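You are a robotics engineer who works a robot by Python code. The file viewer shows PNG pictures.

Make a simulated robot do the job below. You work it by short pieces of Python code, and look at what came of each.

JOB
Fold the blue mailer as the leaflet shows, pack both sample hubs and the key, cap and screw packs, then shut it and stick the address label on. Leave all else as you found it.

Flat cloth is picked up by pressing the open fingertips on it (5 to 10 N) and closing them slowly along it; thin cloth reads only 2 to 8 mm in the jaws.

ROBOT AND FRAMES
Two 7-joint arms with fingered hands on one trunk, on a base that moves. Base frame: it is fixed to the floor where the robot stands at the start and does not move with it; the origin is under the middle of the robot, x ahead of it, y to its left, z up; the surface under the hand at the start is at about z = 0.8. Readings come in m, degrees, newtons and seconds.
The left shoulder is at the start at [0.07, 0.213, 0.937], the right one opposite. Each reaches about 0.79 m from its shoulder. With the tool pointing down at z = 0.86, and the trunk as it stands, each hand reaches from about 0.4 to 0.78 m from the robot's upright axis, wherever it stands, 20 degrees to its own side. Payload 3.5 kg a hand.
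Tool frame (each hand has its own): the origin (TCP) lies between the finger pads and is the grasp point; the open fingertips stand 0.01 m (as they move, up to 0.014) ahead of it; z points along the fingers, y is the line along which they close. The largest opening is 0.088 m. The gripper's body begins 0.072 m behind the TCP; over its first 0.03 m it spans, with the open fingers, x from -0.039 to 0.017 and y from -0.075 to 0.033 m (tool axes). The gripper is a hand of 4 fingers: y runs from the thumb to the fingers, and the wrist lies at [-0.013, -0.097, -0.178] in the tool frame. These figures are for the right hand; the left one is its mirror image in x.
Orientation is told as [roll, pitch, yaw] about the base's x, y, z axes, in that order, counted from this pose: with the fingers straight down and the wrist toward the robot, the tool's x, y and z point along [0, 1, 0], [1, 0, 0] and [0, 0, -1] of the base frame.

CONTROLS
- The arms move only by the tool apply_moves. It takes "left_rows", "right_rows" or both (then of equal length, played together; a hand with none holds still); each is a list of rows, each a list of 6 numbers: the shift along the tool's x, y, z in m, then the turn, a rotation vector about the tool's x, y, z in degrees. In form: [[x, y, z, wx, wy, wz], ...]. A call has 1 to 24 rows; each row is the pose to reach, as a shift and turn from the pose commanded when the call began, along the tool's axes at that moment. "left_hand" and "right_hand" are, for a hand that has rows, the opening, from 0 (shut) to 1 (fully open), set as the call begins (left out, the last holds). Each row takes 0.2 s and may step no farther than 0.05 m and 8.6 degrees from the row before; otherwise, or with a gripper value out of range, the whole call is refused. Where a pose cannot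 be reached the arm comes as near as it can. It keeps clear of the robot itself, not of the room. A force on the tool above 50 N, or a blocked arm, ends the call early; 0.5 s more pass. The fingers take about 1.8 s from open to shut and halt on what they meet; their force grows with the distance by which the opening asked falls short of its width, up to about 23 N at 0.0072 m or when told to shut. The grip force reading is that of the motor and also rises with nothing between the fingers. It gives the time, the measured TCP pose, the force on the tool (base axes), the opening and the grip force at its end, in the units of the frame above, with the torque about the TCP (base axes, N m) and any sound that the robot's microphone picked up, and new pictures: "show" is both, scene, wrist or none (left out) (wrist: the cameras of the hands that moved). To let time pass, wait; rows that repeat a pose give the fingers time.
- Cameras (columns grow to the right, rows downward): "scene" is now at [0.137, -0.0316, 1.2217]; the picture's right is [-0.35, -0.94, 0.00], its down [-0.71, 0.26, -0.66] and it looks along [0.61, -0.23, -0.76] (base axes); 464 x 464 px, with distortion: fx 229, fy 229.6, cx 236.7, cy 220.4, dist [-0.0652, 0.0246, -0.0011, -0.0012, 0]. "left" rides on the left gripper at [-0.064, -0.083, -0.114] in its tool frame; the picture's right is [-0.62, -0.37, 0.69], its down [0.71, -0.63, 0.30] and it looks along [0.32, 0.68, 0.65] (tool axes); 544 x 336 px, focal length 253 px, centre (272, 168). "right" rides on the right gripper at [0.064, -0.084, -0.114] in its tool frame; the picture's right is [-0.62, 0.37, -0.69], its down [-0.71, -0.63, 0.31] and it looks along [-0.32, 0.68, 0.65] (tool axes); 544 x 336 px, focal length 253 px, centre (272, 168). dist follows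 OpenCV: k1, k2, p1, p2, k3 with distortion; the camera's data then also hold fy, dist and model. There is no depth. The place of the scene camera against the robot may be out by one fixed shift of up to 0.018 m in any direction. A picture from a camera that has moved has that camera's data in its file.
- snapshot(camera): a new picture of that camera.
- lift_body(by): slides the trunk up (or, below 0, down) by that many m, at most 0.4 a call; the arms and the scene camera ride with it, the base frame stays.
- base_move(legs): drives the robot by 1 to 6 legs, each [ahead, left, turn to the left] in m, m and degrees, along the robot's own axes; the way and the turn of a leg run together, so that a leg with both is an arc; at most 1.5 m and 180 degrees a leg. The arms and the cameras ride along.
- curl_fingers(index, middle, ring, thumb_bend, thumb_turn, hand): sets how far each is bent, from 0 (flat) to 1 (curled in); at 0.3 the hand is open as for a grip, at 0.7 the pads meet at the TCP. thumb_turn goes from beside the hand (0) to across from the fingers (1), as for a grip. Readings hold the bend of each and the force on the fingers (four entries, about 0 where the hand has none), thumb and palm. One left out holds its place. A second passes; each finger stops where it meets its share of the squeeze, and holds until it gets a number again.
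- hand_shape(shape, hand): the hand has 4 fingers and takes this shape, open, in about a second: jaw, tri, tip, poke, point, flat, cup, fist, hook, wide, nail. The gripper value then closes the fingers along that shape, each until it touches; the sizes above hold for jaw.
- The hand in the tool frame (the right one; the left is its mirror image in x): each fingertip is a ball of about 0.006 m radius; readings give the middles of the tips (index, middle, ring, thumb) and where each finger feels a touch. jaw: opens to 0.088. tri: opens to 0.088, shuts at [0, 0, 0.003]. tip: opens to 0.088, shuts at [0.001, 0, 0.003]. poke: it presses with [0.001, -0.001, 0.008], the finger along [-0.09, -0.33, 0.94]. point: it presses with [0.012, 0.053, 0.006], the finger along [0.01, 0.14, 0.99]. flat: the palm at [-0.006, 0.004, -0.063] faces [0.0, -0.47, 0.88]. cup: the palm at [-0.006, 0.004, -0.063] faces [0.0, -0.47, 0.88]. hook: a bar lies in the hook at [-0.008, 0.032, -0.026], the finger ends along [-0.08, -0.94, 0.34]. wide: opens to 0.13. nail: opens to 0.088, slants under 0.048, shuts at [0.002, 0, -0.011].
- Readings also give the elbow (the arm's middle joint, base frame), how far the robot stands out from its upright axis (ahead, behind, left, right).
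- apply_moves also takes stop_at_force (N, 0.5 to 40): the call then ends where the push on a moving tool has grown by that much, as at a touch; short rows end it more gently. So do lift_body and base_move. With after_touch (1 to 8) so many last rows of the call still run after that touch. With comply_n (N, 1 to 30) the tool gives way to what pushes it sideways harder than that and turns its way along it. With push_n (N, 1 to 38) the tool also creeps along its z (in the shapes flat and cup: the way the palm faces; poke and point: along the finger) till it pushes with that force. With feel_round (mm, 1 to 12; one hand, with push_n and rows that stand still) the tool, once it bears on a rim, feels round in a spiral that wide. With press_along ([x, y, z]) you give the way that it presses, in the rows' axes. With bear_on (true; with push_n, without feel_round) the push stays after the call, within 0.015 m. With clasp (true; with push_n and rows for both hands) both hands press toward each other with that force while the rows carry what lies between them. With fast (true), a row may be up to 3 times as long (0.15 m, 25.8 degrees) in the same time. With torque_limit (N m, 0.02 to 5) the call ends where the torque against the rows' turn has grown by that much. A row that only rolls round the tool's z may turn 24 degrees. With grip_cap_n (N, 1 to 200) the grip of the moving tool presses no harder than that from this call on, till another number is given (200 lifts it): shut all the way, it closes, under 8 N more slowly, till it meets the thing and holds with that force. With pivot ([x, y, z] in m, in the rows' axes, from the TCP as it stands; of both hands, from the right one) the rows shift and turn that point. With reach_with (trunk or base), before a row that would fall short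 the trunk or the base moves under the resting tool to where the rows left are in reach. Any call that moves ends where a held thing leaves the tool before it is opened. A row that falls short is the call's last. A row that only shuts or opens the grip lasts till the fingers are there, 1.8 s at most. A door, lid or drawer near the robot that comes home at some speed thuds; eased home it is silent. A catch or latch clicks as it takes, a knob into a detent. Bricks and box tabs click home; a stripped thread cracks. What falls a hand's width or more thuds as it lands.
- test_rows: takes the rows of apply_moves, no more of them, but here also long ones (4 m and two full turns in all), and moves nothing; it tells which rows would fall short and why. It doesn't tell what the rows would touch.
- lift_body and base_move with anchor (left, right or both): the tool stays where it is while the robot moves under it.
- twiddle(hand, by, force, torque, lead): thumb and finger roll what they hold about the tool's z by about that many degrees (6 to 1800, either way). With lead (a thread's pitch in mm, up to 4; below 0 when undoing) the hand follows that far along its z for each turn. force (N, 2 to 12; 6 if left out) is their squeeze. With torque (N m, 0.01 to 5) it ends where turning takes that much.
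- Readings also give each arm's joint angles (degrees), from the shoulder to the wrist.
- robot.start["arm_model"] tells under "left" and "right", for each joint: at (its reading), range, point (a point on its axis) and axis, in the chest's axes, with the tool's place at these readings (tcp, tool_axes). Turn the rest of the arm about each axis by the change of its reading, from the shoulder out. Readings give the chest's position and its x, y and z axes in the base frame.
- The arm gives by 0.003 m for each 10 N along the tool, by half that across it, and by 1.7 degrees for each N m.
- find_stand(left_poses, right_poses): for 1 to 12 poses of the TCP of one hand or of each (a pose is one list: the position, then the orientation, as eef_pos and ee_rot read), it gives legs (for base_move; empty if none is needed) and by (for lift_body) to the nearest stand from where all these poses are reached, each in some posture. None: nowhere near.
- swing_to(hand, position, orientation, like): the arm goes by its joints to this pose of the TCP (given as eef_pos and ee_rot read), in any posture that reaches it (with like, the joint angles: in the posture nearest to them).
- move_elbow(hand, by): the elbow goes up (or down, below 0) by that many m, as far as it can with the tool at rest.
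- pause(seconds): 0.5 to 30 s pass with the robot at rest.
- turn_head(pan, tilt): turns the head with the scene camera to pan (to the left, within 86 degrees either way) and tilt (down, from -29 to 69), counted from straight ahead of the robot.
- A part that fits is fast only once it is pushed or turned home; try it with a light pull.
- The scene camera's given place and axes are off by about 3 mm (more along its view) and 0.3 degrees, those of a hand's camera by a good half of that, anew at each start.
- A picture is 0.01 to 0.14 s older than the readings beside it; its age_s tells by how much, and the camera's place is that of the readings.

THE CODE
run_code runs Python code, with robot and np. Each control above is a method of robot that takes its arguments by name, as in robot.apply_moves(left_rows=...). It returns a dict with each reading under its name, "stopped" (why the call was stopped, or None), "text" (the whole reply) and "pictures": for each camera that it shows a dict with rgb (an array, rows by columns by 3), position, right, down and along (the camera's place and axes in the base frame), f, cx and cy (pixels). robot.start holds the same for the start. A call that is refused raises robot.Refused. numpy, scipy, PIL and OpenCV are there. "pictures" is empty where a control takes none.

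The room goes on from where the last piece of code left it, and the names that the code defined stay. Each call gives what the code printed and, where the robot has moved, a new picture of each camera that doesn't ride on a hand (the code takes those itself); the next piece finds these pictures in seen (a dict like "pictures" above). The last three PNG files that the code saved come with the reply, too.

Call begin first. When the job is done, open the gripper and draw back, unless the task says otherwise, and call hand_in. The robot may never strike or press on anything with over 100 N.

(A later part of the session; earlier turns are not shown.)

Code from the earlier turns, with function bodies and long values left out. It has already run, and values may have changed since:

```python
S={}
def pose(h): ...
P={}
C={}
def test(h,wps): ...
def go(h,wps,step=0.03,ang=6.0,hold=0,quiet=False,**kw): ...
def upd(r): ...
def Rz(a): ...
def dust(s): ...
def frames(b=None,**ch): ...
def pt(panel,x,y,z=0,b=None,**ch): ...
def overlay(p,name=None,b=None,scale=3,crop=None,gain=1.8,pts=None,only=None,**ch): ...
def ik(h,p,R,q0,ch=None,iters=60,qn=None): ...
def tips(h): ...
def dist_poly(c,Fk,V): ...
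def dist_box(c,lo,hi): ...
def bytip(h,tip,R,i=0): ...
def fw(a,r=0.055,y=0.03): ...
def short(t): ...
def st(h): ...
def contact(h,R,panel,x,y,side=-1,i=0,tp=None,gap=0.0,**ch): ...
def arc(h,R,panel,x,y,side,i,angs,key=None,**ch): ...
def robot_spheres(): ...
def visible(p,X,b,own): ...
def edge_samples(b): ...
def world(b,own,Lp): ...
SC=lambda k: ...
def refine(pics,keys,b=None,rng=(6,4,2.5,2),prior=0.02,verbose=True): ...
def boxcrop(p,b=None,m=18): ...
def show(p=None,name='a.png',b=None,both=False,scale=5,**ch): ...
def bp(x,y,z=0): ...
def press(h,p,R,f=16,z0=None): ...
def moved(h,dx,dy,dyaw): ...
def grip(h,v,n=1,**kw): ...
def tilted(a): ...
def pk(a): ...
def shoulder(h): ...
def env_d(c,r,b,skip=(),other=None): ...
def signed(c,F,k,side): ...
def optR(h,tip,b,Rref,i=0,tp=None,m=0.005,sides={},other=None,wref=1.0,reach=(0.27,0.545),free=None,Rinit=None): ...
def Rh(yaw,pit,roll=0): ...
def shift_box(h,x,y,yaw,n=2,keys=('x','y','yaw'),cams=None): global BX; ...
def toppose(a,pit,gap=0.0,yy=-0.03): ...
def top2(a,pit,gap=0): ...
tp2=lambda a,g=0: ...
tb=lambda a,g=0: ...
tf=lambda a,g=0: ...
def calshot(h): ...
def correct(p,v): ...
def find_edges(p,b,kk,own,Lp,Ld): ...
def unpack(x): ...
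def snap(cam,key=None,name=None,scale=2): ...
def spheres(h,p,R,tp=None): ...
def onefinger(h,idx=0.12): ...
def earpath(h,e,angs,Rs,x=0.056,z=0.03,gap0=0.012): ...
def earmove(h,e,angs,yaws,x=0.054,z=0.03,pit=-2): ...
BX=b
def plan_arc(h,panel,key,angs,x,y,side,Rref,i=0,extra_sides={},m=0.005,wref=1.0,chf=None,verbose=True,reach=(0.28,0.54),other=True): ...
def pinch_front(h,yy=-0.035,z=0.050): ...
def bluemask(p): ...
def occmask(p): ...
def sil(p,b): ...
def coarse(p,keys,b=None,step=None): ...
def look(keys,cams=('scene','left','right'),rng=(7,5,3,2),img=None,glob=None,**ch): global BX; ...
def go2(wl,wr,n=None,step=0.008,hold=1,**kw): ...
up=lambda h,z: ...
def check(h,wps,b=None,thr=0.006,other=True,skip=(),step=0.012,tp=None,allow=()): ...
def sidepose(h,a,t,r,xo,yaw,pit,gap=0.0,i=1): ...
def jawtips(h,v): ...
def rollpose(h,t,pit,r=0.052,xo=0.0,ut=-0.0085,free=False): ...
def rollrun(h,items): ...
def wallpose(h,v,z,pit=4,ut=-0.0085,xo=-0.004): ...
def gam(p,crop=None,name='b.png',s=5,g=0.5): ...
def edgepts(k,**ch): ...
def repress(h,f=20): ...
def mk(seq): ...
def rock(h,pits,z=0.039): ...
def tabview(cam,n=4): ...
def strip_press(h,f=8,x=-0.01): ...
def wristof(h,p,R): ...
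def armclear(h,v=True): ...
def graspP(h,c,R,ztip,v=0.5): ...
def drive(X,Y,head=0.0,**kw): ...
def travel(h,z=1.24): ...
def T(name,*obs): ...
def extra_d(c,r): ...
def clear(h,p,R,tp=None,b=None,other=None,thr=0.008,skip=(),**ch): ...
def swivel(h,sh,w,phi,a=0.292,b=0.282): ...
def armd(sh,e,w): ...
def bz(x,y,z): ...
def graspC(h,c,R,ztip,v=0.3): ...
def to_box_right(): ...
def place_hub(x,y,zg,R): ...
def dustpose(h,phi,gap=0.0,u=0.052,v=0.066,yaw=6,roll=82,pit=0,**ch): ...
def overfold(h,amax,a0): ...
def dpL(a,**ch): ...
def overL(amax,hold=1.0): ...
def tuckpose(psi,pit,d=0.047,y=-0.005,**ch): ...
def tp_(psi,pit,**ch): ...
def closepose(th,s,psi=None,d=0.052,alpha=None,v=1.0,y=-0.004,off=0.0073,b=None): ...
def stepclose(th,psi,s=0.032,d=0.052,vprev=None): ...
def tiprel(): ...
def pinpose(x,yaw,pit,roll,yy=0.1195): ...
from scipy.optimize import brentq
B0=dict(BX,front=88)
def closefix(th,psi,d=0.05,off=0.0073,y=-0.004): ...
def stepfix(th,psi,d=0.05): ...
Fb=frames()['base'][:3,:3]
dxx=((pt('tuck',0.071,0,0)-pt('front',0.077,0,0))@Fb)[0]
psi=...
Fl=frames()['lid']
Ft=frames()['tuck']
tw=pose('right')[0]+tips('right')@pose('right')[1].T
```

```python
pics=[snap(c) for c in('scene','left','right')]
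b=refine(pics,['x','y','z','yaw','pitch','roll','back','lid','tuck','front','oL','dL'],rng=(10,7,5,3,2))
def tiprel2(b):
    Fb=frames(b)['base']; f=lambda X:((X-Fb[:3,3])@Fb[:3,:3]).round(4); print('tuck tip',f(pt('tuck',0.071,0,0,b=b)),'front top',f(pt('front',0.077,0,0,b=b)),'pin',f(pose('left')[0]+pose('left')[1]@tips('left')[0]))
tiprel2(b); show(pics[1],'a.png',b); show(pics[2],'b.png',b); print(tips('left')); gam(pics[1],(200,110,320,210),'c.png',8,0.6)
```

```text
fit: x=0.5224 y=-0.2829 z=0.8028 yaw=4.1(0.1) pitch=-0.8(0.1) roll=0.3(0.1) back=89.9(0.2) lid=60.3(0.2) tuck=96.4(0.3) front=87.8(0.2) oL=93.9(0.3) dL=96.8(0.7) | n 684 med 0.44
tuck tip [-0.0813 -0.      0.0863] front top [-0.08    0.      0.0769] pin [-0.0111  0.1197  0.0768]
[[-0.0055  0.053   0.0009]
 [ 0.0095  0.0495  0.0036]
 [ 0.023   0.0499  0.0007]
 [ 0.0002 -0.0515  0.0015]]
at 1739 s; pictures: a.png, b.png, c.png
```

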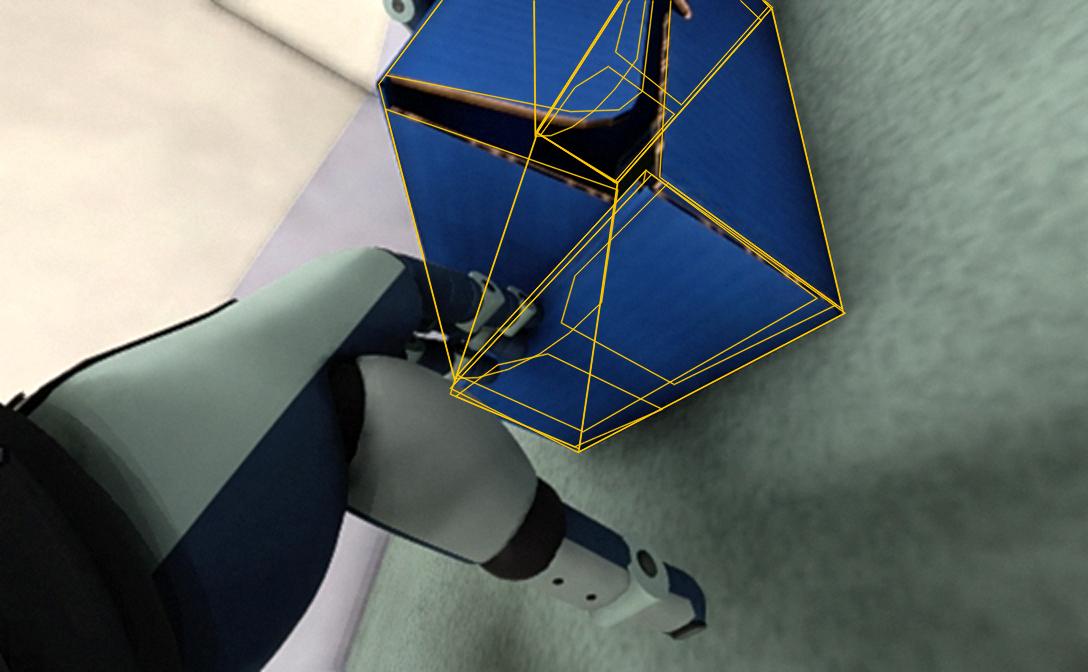

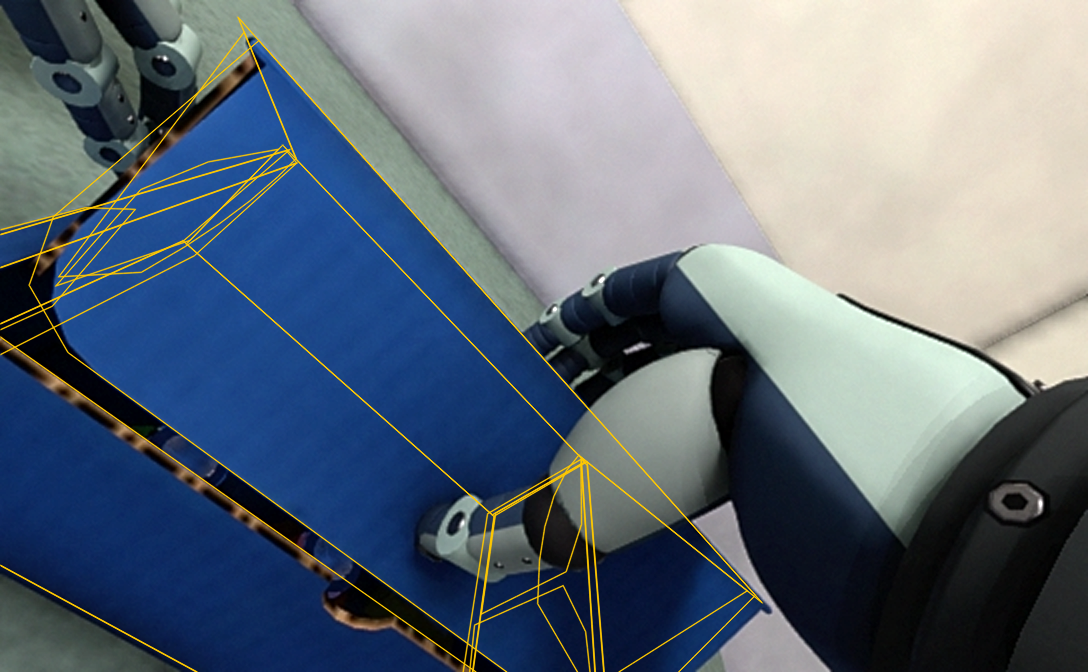

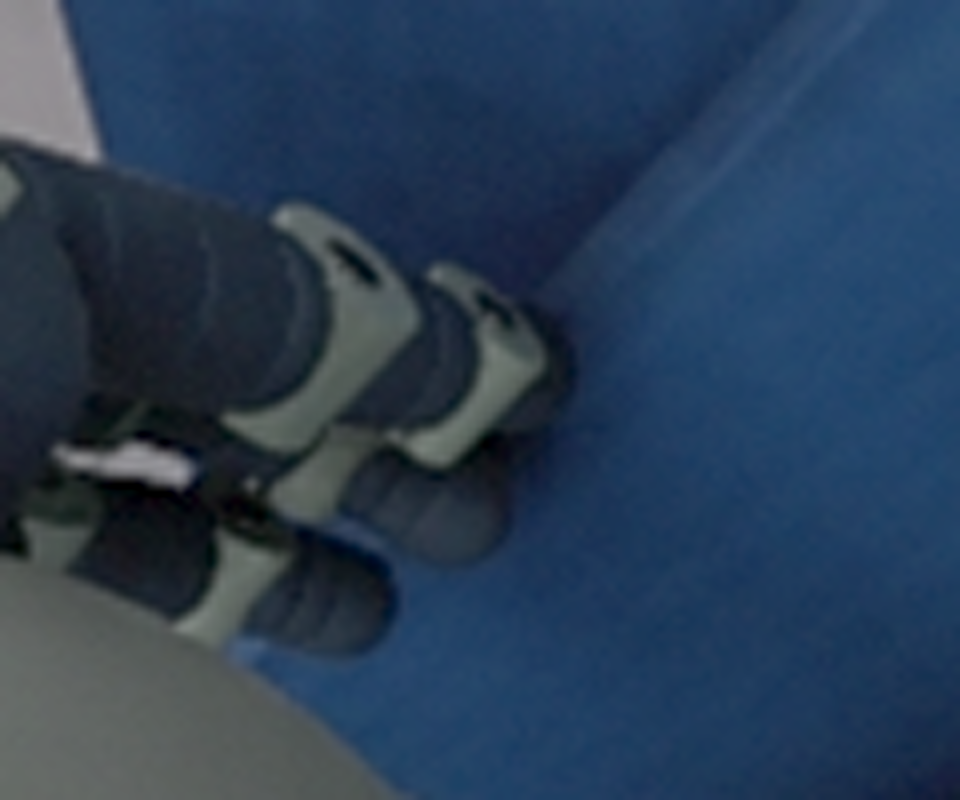

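```python
BX.update(x=0.5225,y=-0.283,yaw=4.0,back=90.0,lid=59.5,tuck=99,front=88)
B0=dict(BX)
for th,psi in[(58,92),(57,82),(56,74)]: stepfix(th,psi)
go('left',(C['left'][0]+[0,0.002,0.02],C['left'][1]),step=0.004,quiet=True)
p,R=pinpose(-0.022,-85,-15,2,yy=0.119)
w=[(p+[0,0.008,0.018],R)]
if check('left',w,thr=0.012): go('left',w,step=0.01,ang=4,quiet=True,hold=2); armclear('left')
look(['x','y','yaw','back','lid','tuck','front','oL','dL'],img=['left','right'],lid=57,tuck=76,rng=(10,7,5,3,2)); tiprel(); st('right')
```

```text
58 92 0.032 -24 [0.0007 0.0003 0.0003] right p [ 0.4711 -0.291   0.9362] rot [  0.  -24.1   3.9] F [-0.3   0.56  1.4 ] T [0.02 0.01 0.02] ff [0.1, 0.4, 0.0, 0.0, 1.4, 0.0] gap 0.053
57 82 0.024 -23 [ 0.0005 -0.0008  0.0021] right p [ 0.4654 -0.2912  0.9413] rot [ -0.2 -23.    3.9] F [0.11 0.53 2.  ] T [-0.02  0.03 -0.04] ff [0.0, 0.0, 0.1, 0.0, 1.0, 0.1] gap 0.056
56 74 0.021 -18 [ 0.0005 -0.0004  0.0013] right p [ 0.4635 -0.2907  0.9484] rot [ -0.3 -18.1   3.9] F [-0.44 -0.38  0.8 ] T [-0.    0.02  0.01] ff [0.0, 0.2, 0.1, 0.0, 0.7, 0.0] gap 0.056
   near [ 0.484 -0.117  0.879] oL:index_tip 6,middle_tip 6,index 10 | sL:index_tip 6,middle_tip 6,index 10 | iL:index_tip 7,middle_tip 9,index 12 | dL:index_tip 7,index 8,middle_tip 11
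   near [ 0.485 -0.116  0.882] oL:index_tip 8,middle_tip 8 | sL:index_tip 8,middle_tip 8 | iL:index_tip 9,middle_tip 11 | dL:index_tip 7,index 9,middle_tip 11
   near [ 0.486 -0.114  0.885] oL:middle_tip 11,index_tip 11 | sL:middle_tip 11,index_tip 11 | iL:index_tip 12 | dL:index_tip 8,index 9,middle_tip 10
   near [ 0.488 -0.113  0.888] dL:index_tip 8,index 10,middle_tip 10
   near [ 0.489 -0.111  0.891] dL:index_tip 9,middle_tip 10,index 11
   near [ 0.49  -0.11   0.894] dL:middle_tip 10,index_tip 11,middle 11
   every row is in reach 
 arm left elbow [0.25 0.12 1.22] {'box': 0.18, 'table': 0.196, 'leaf': 0.05, 'wall': 0.827} q [ 92.  18.  32.  59. -24. -36. -84.]
fit: x=0.5224 y=-0.2854 yaw=4.1(0.1) back=91.4(0.2) lid=54.1(0.2) tuck=76.9(0.3) front=87.1(0.1) oL=90.2(0.2) dL=95.2(0.7) | n 836 med 0.48
tuck tip [-0.101  -0.      0.1142] front top [-0.0809  0.      0.0769]
right p [ 0.4649 -0.2918  0.9475] rot [ -0.2 -18.1   3.9] F [ 0.02 -0.1   1.2 ] T [-0.01 -0.   -0.04] ff [0.1, 0.0, 0.0, 0.1, 0.8, 0.0] gap 0.0542
at 1750 s; pictures: scene, a.png, b.png
```

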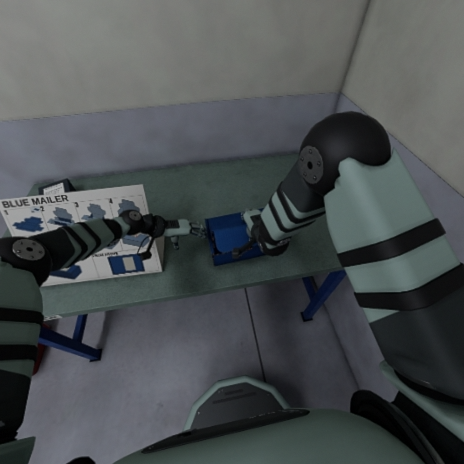

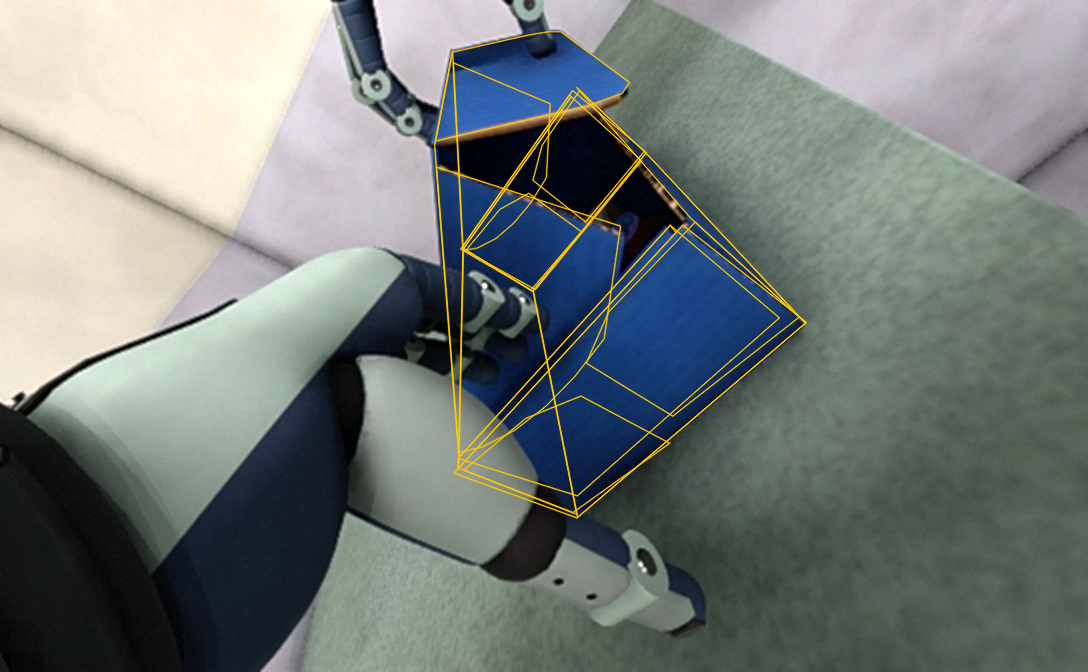

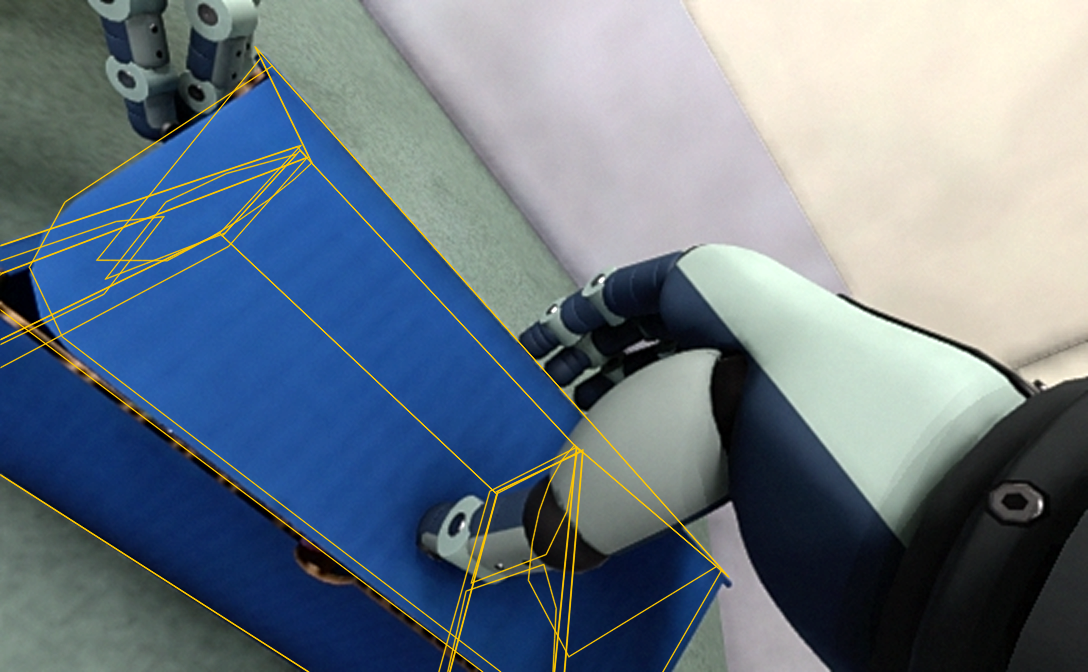

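```python
def meanF(h,t=0.6):
    r=upd(robot.pause(seconds=t)); return np.array(S[h+'_contact_force'],float)
p,R=pinpose(-0.018,-88,-15,1.5,yy=0.118)
go('left',(p+[0,0.0,0.004],R),step=0.005,quiet=True,hold=1)
e=C['left'][0]-pose('left')[0]; print(e.round(4)); cur=p+e*[1,1,0]+[0,0,0.001]
for i in range(12):
    go('left',(cur,R),quiet=True,hold=1); F=meanF('left')
    tipb=((pose('left')[0]+tips('left')[:2]@pose('left')[1].T-bp(0,0,0))@frames()['base'][:3,:3]).round(4)
    print(F,S['left_finger forces'],tipb.tolist())
    if F[2]>16 and abs(F[1])<1.5: break
    cur=cur+[np.clip(F[0]*0.0003,-0.001,0.001) if F[2]>3 else 0,np.clip(F[1]*0.0005,-0.0015,0.0015) if F[2]>3 else 0,-0.002 if F[2]<16 else 0]
```

```text
[ 0.0011 -0.0016 -0.0003]
[ 0.65  0.93 -0.1 ] [0.0, 0.7, 0.1, 0.1, 0.0, 0.0] [[-0.0164, 0.1183, 0.0859], [-0.0009, 0.117, 0.0847]]
[-0.28  1.58  1.  ] [0.1, 1.1, 0.0, 0.1, 0.1, 0.0] [[-0.0171, 0.1172, 0.0857], [-0.004, 0.1156, 0.0841]]
[-0.34 -0.37  2.2 ] [0.4, 2.6, 0.0, 0.0, 0.0, 0.1] [[-0.0186, 0.1178, 0.0833], [-0.0059, 0.1162, 0.0835]]
[ 0.23 -1.28  6.4 ] [4.4, 2.8, 0.1, 0.0, 0.0, 0.0] [[-0.0178, 0.119, 0.084], [-0.004, 0.1161, 0.0841]]
[0.43 1.6  8.9 ] [8.7, 1.0, 0.1, 0.0, 0.1, 0.0] [[-0.0173, 0.1196, 0.0803], [-0.003, 0.116, 0.0828]]
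[-1.32  0.58 11.1 ] [9.2, 1.0, 0.0, 0.1, 0.0, 0.0] [[-0.0182, 0.1206, 0.0805], [-0.0034, 0.1157, 0.0845]]
[-1.13  1.22 12.5 ] [11.8, 1.8, 0.0, 0.1, 0.1, 0.1] [[-0.0182, 0.1207, 0.0815], [-0.0046, 0.1158, 0.0838]]
[-0.14  0.79 14.7 ] [13.2, 3.1, 0.0, 0.0, 0.0, 0.0] [[-0.0173, 0.1211, 0.0823], [-0.0038, 0.1161, 0.0845]]
[ 0.89  0.16 18.9 ] [15.2, 4.4, 0.0, 0.0, 0.1, 0.0] [[-0.0171, 0.121, 0.0822], [-0.0037, 0.1161, 0.0844]]
at 1771 s; pictures: scene
```

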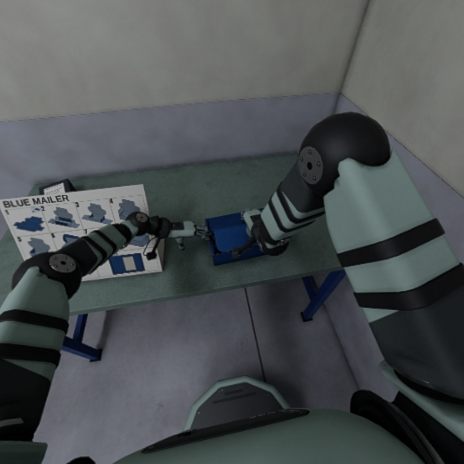

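```python
look(['x','y','yaw','back','lid','tuck','front'],img=[]); tiprel()
B0=dict(BX,back=90.0)
for th,psi in[(55,80),(56,90),(57,99),(58,107)]:
    stepfix(th,psi,0.054)
    if sum(S['right_finger forces'])>9: break
st('left')
look(['x','y','yaw','back','lid','tuck','front'],img=['left','right'],lid=58,tuck=104,rng=(8,6,4,2)); tiprel()
gam(P['last_left'],(200,0,420,170),'c.png',5,0.6)
```

```text
fit: x=0.5223 y=-0.2855 yaw=3.8(0.0) back=89.9(0.1) lid=55.9(0.1) tuck=75.8(0.1) front=88.0(0.1) | n 750 med 0.38
tuck tip [-0.1001 -0.      0.114 ] front top [-0.0796 -0.      0.077 ]
55 80 0.016 -27 [-0.0005  0.0001  0.0006] right p [ 0.4629 -0.294   0.9491] rot [ -0.2 -26.8   3.9] F [-1.21  1.1   0.9 ] T [-0.    0.07  0.03] ff [0.0, 0.0, 0.0, 0.0, 1.1, 0.0] gap 0.0565
56 90 0.024 -29 [-0.0004  0.0009  0.0009] right p [ 0.4689 -0.2941  0.941 ] rot [  0.3 -29.    3.7] F [-1.61 -0.08  1.7 ] T [-0.01  0.09 -0.03] ff [0.0, 0.0, 0.0, 0.0, 1.9, 0.1] gap 0.0558
57 99 0.032 -31 [0.0009 0.0019 0.0028] right p [ 0.4731 -0.2947  0.9322] rot [ -0.1 -31.    3.9] F [-2.54 -0.55  1.4 ] T [-0.04  0.09  0.01] ff [0.0, 0.0, 0.1, 0.0, 2.6, 0.0] gap 0.0558
58 107 0.04 -32 [ 0.0006 -0.0005  0.0003] right p [ 0.4796 -0.2921  0.9281] rot [ -0.3 -31.6   4. ] F [-3.42 -1.32  1.7 ] T [-0.02  0.09  0.  ] ff [0.0, 0.1, 0.1, 0.0, 3.2, 0.0] gap 0.0551
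left p [ 0.4961 -0.1206  0.8738] rot [  2.3 -17.1 -84.6] F [ 1.37 -0.26 18.3 ] T [-0.89  0.08 -0.05] ff [18.0, 7.5, 0.0, 0.0, 0.0, 0.0] gap 0.0802
fit: x=0.5243 y=-0.2861 yaw=4.0(0.1) back=91.2(0.2) lid=58.4(0.2) tuck=99.8(0.2) front=86.7(0.2) | n 705 med 0.54
tuck tip [-0.0789 -0.      0.0866] front top [-0.0815 -0.      0.0769]
at 1785 s; pictures: scene, a.png, b.png, c.png
```

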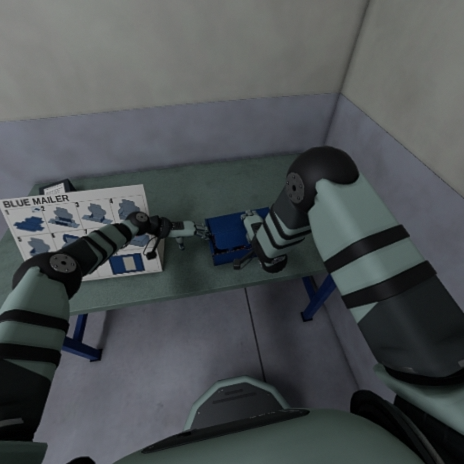

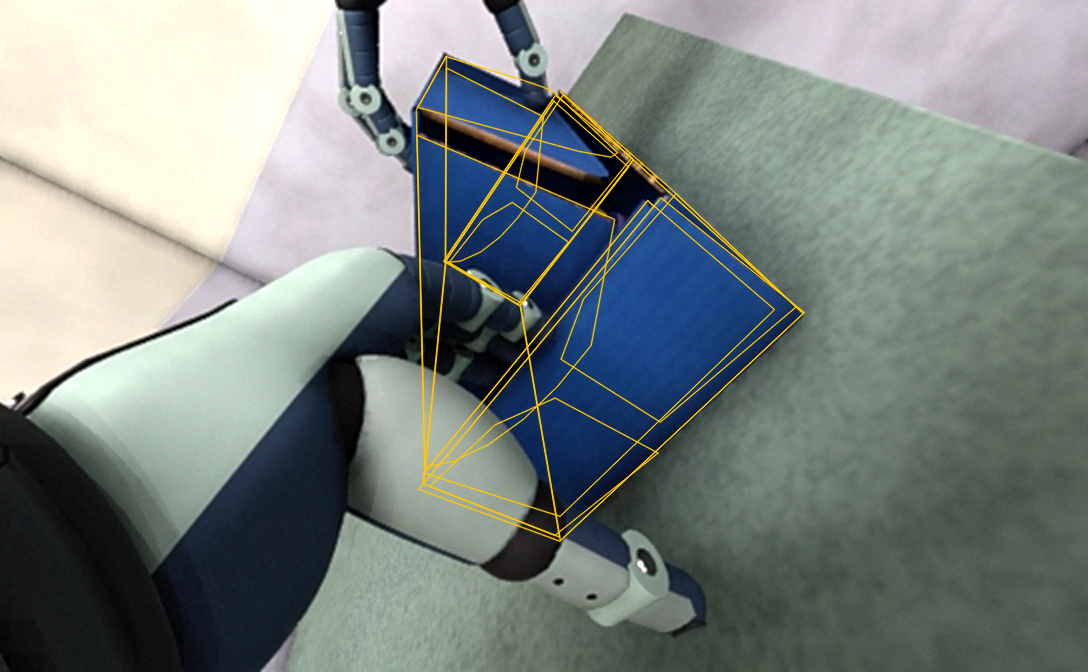

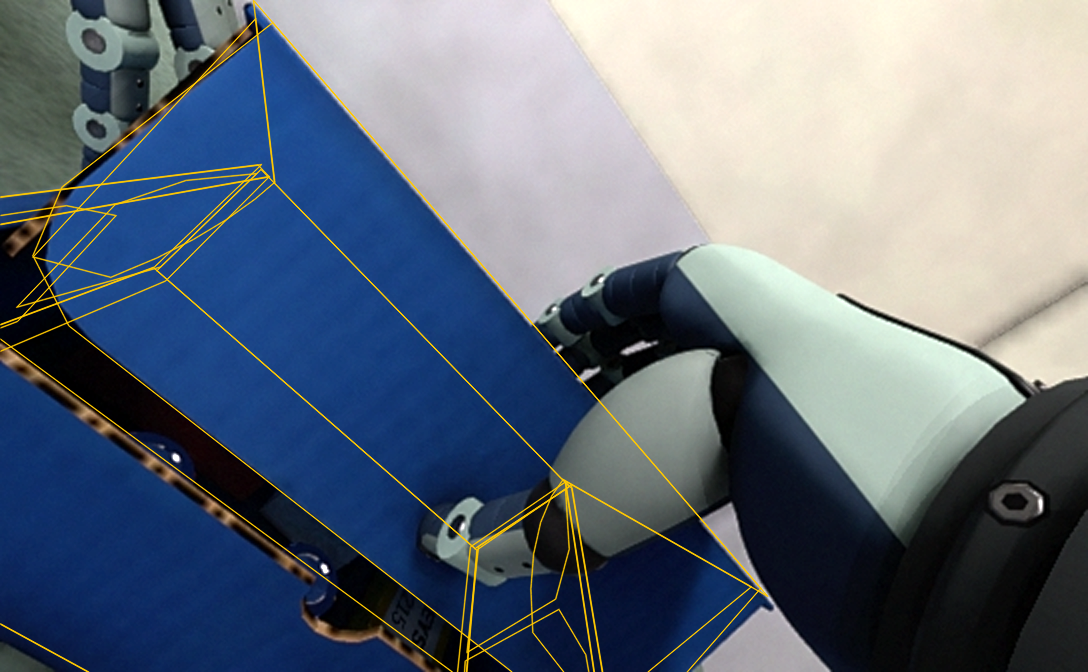

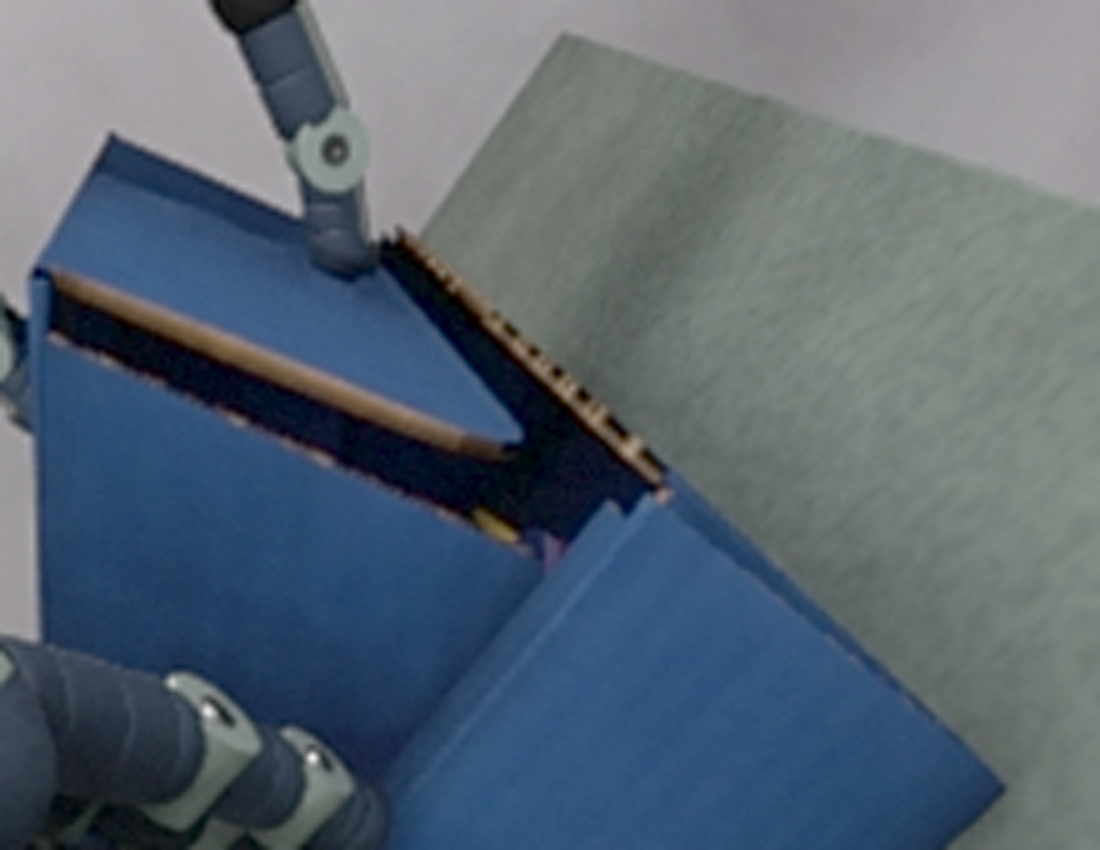

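```python
for th,psi,d in[(61,106,0.053),(64,105,0.051),(68,103,0.047)]:
    stepfix(th,psi,d)
    if sum(S['right_finger forces'])>9: break
pics=[snap(c) for c in('scene','left','right')]
gam(P['last_left'],(200,0,420,170),'c.png',5,0.6); gam(P['last_right'],None,'b.png',2,0.6)
```

```text
61 106 0.042 -32 [ 0.0009 -0.      0.0013] right p [ 0.4773 -0.2919  0.9214] rot [  0.2 -32.1   3.8] F [-2.17 -1.5   0.9 ] T [-0.02  0.08  0.03] ff [0.0, 0.0, 0.1, 0.0, 2.3, 0.0] gap 0.0556
64 105 0.039 -35 [-0.0002  0.0004  0.0021] right p [ 0.4742 -0.2933  0.9153] rot [ -0.1 -34.7   4.3] F [-1.82 -0.02  1.  ] T [-0.02  0.05  0.  ] ff [0.2, 0.2, 0.0, 0.0, 1.7, 0.0] gap 0.0554
68 103 0.045 -31 [-0.0001 -0.0012  0.0003] right p [ 0.4745 -0.2931  0.9103] rot [ -0.1 -31.5   3.7] F [-2.18  0.83  2.1 ] T [-0.01 -0.06 -0.01] ff [1.3, 1.1, 0.0, 0.1, 1.7, 0.1] gap 0.058
at 1792 s; pictures: scene, c.png, b.png
```

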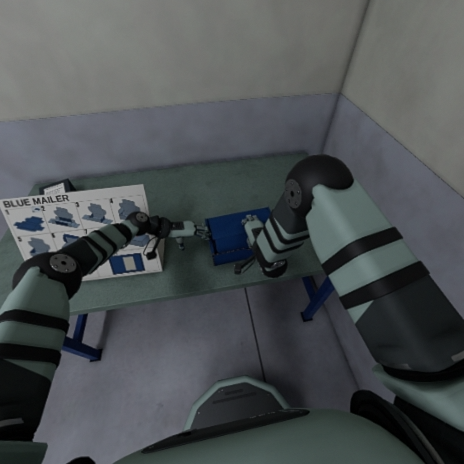

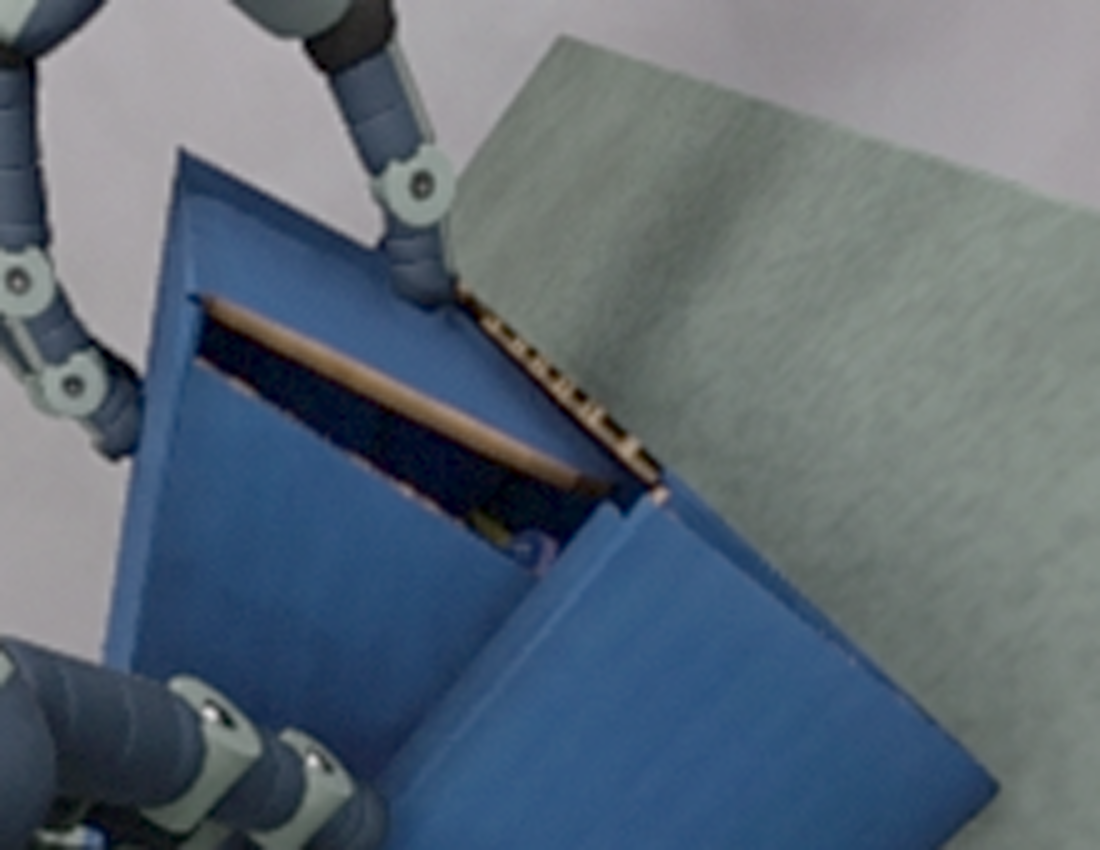

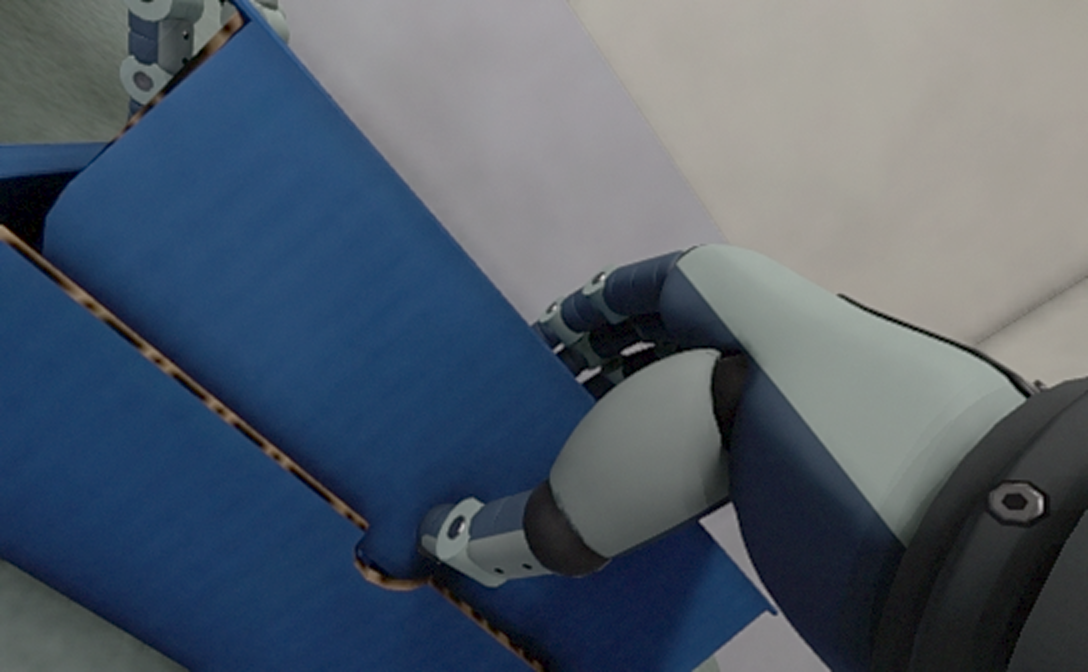

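```python
B0.update(x=0.5235,y=-0.286)
stepfix(72,101,0.039)
for th,s,al in[(73,0.040,42),(77,0.036,48),(81,0.033,54),(85,0.030,60),(88,0.028,64)]:
    p,R,v,b,tp,pit=closepose(th,s,alpha=al,b=B0); b['tuck']=95
    t=clear('right',p,R,tp=tp,b=b,thr=0.004,other=C['left'],skip=['lid'])
    r=go('right',(p,R),quiet=True,step=0.004,ang=3,hold=1,**({'right_hand':1.0} if th==73 else {})); print(th,t,round(pit),end=' '); st('right')
    if sum(S['right_finger forces'])>10: break
st('left'); print(S.get('heard'))
pics=[snap(c) for c in('scene','left','right')]
gam(P['last_left'],(200,0,440,200),'c.png',5,0.6); gam(P['last_right'],None,'b.png',2,0.6)
```

```text
72 101 0.052 -26 [-0.0002  0.0007 -0.0003] right p [ 0.4779 -0.294   0.9049] rot [ -0.2 -26.    3.9] F [-2.26 -1.01  3.4 ] T [ 0.   -0.12  0.  ] ff [2.0, 1.2, 0.0, 0.0, 2.3, 0.0] gap 0.0566
73  -31 right p [ 0.4553 -0.2936  0.8921] rot [  0.1 -31.3   3.8] F [ 1.63 -0.01  2.8 ] T [-0.04 -0.1   0.01] ff [1.4, 1.4, 0.0, 0.0, 0.0, 0.0] gap 0.088
77  -29 right p [ 0.4471 -0.2946  0.8874] rot [  0.2 -29.    3.5] F [0.52 0.5  0.9 ] T [ 0.01 -0.08  0.03] ff [0.6, 1.3, 0.0, 0.0, 0.1, 0.0] gap 0.086
81  -27 right p [ 0.4403 -0.2943  0.8826] rot [  0.2 -27.5   3.5] F [1.4  0.15 1.1 ] T [ 0.04 -0.03 -0.01] ff [0.8, 0.6, 0.0, 0.1, 0.0, 0.0] gap 0.0876
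85  -25 right p [ 0.4366 -0.2953  0.8762] rot [  0.1 -25.1   3.7] F [ 1.25 -0.18  0.9 ] T [-0.03 -0.05  0.01] ff [0.1, 1.2, 0.0, 0.0, 0.0, 0.1] gap 0.0853
88  -24 right p [ 0.4327 -0.2947  0.8696] rot [ -0.2 -24.1   4. ] F [ 0.56 -0.31  1.2 ] T [-0.02 -0.07  0.02] ff [0.1, 1.2, 0.0, 0.0, 0.1, 0.0] gap 0.0852
left p [ 0.4969 -0.1228  0.8745] rot [  1.9 -17.  -84.7] F [-0.24  0.77 18.1 ] T [-0.89  0.08 -0.15] ff [17.2, 6.2, 0.1, 0.0, 0.0, 0.0] gap 0.0808
None
at 1805 s; pictures: scene, c.png, b.png
```

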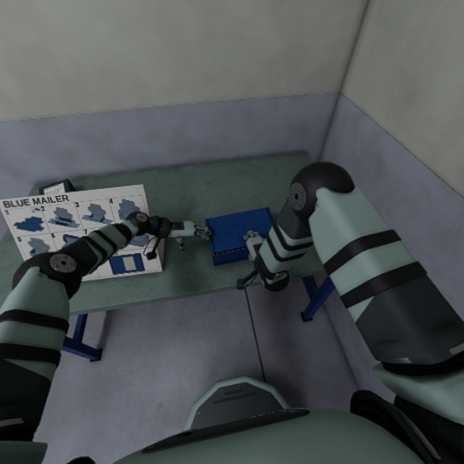

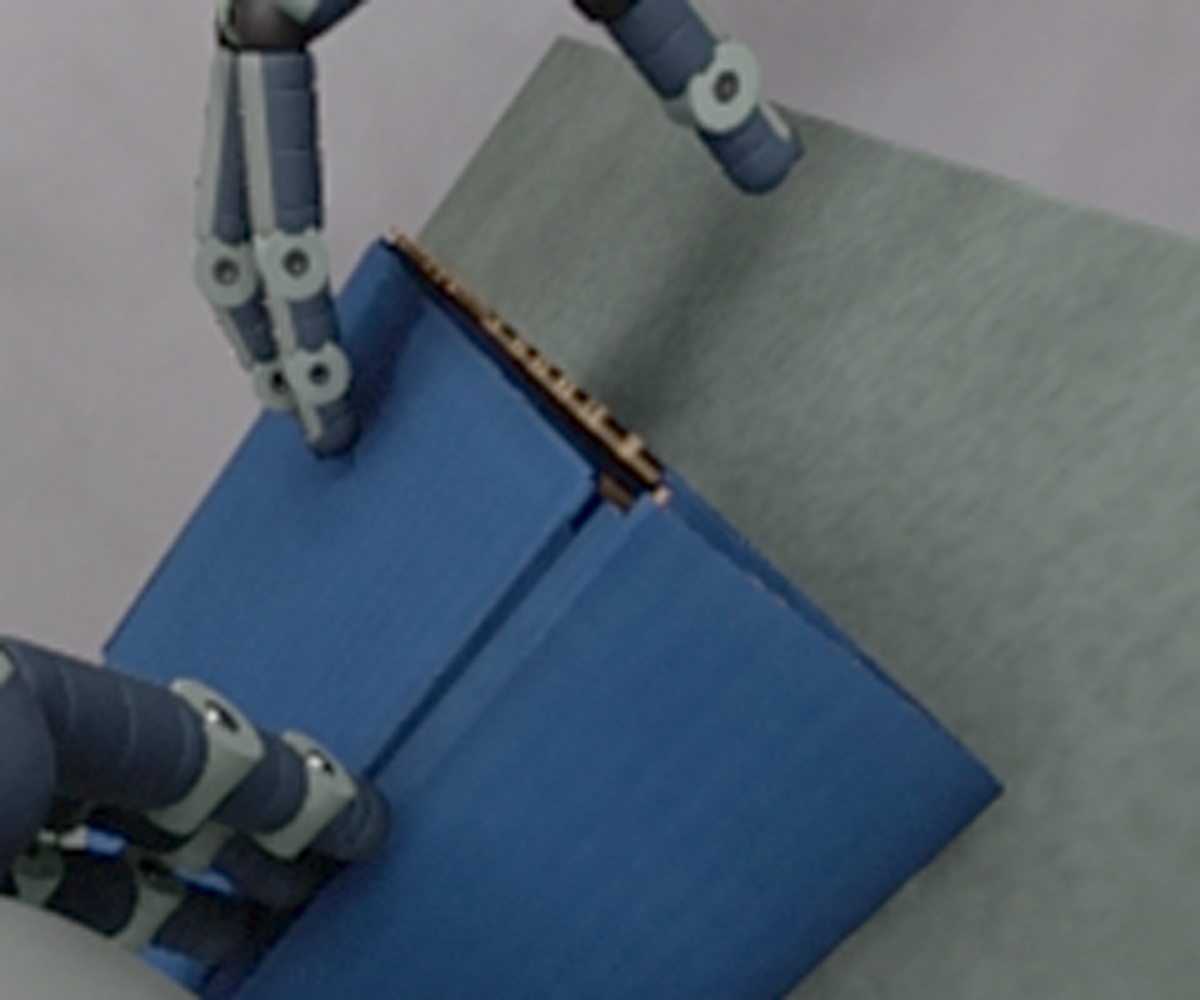

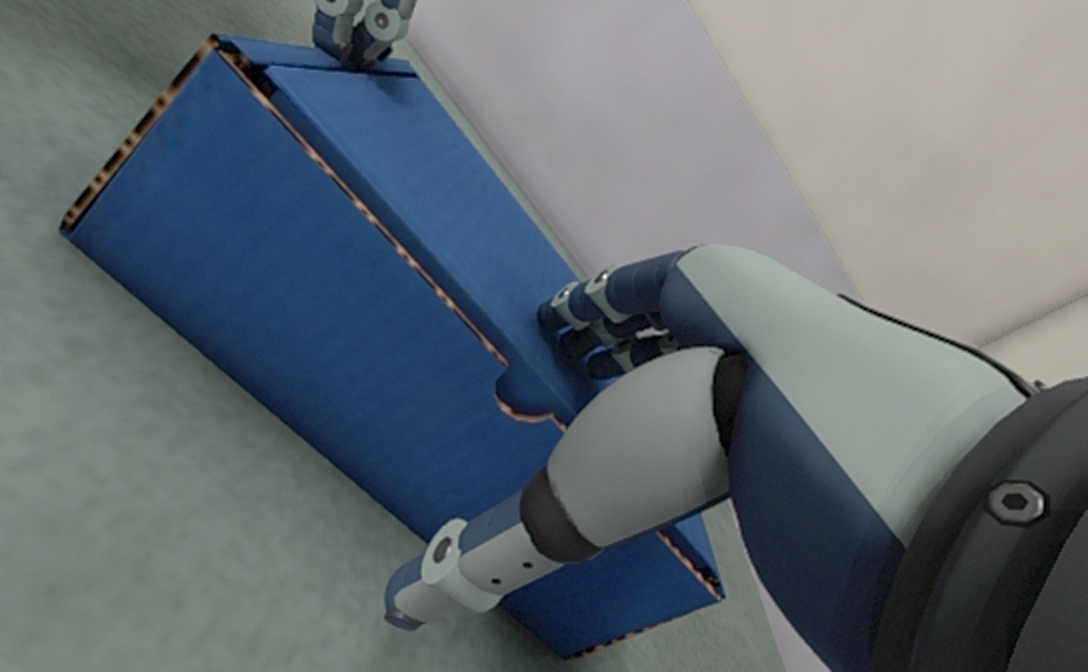

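```python
go('left',(C['left'][0]+[0,0.002,0.02],C['left'][1]),step=0.003,quiet=True)
w=[(np.array([0.43,-0.09,0.97]),Rh(-62,-12))]
BX.update(lid=88,tuck=92,x=0.5235,y=-0.286,back=90)
if check('left',w,thr=0.012): go('left',w,step=0.015,quiet=True,hold=1)
p,R=C['right']
for dz in np.arange(0.002,0.02,0.0015):
    go('right',(p-[0,0,dz],R),quiet=True,hold=1); F=meanF('right',0.5)
    tz=(pose('right')[0]+tips('right')[:2]@pose('right')[1].T)[:,2].min()-0.802
    print(round(dz,4),round(tz,4),F,S['right_finger forces'],S.get('heard'))
    if F[2]>6: break
upd(robot.pause(seconds=10)); st('right')
look(['x','y','yaw','back','lid','front'],img=['left'],lid=91,tuck=89)
```

```text
every row is in reach 
0.002 0.0837 [-0.06  0.9   0.7 ] [0.0, 0.9, 0.0, 0.1, 0.0, 0.0] None
0.0035 0.0824 [0.1  1.14 1.9 ] [0.1, 1.0, 0.0, 0.0, 0.0, 0.1] None
0.005 0.0808 [-0.16 -0.23  1.  ] [0.1, 0.8, 0.0, 0.0, 0.0, 0.1] None
0.0065 0.0794 [0.9  0.06 1.5 ] [0.0, 1.3, 0.1, 0.0, 0.0, 0.0] None
0.008 0.0792 [-0.94  0.14  2.5 ] [0.2, 3.1, 0.0, 0.0, 0.0, 0.1] None
0.0095 0.0784 [-1.77 -0.32  4.3 ] [0.2, 4.4, 0.0, 0.0, 0.0, 0.1] None
0.011 0.0792 [-2.17 -0.39  7.4 ] [0.0, 7.8, 0.0, 0.1, 0.0, 0.0] None
right p [ 0.4346 -0.2947  0.8627] rot [ -0.2 -24.9   3.9] F [-1.2  -1.23  8.  ] T [-0.03 -0.4  -0.05] ff [0.1, 7.3, 0.1, 0.0, 0.1, 0.0] gap 0.085
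fit: x=0.5241 y=-0.2850 yaw=4.6(0.1) back=89.9(0.2) lid=92.2(0.3) front=87.0(0.2) | n 995 med 0.53
at 1830 s; pictures: scene, a.png
```

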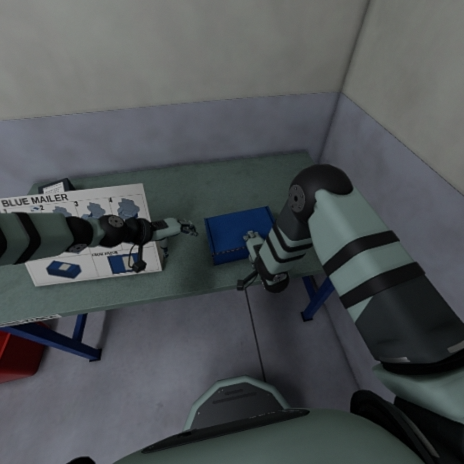

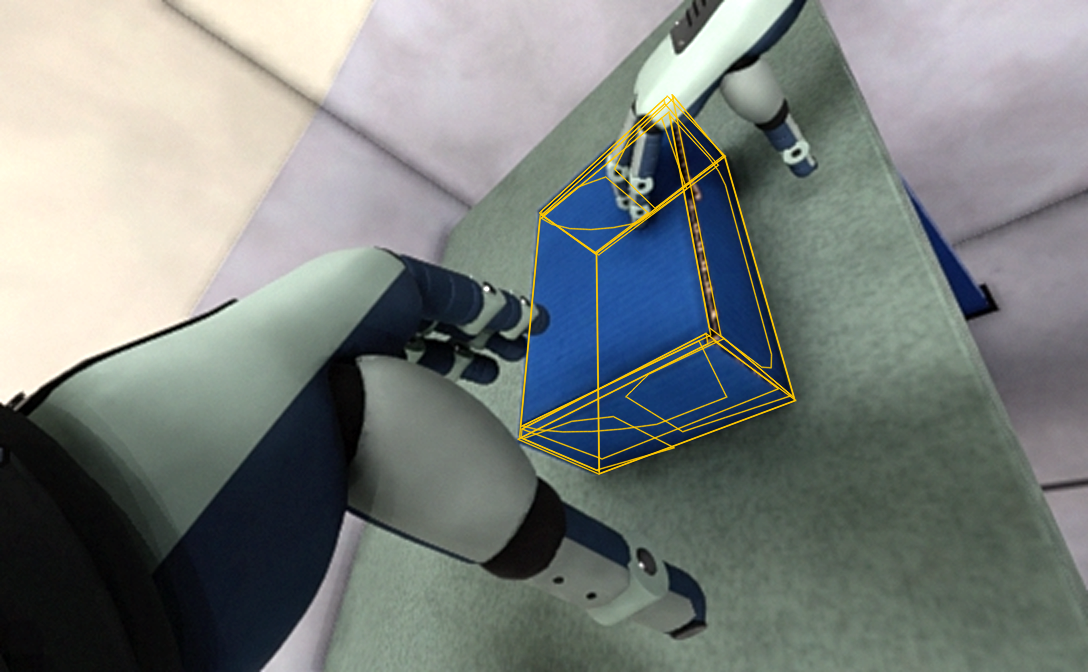

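```python
for dz in(0.008,0.005,0.002,-0.002,-0.008,-0.02,-0.04):
    go('right',(p-[0,0,dz],R),quiet=True,hold=1,step=0.003)
    tz=(pose('right')[0]+tips('right')[:2]@pose('right')[1].T)[:,2].min()-0.802
    print(round(dz,4),round(tz,4),S['right_finger forces'])
look(['x','y','yaw','back','lid','front'],img=[],lid=89)
gam(P['last_left'],(230,30,430,250),'a.png',5,0.6); gam(P['last_right'],None,'b.png',2,0.6)
upd(robot.pause(seconds=20))
look(['x','y','yaw','back','lid','front'],img=[]); gam(P['last_right'],None,'c.png',2,0.6)
```

```text
0.008 0.0791 [0.0, 4.2, 0.2, 0.0, 0.0, 0.0]
0.005 0.0814 [0.1, 2.1, 0.1, 0.0, 0.1, 0.0]
0.002 0.084 [0.0, 0.1, 0.0, 0.1, 0.0, 0.0]
-0.002 0.0862 [0.0, 0.0, 0.0, 0.0, 0.0, 0.0]
-0.008 0.0926 [0.0, 0.0, 0.1, 0.0, 0.1, 0.0]
-0.02 0.104 [0.0, 0.1, 0.0, 0.0, 0.0, 0.0]
-0.04 0.1248 [0.0, 0.0, 0.0, 0.0, 0.0, 0.0]
fit: x=0.5240 y=-0.2854 yaw=4.7(0.1) back=88.9(0.3) lid=93.6(0.3) front=87.3(0.3) | n 1088 med 0.59
fit: x=0.5256 y=-0.2852 yaw=4.6(0.1) back=90.0(0.2) lid=92.5(0.3) front=86.4(0.2) | n 1052 med 0.49
at 1857 s; pictures: scene, a.png, b.png, c.png
```

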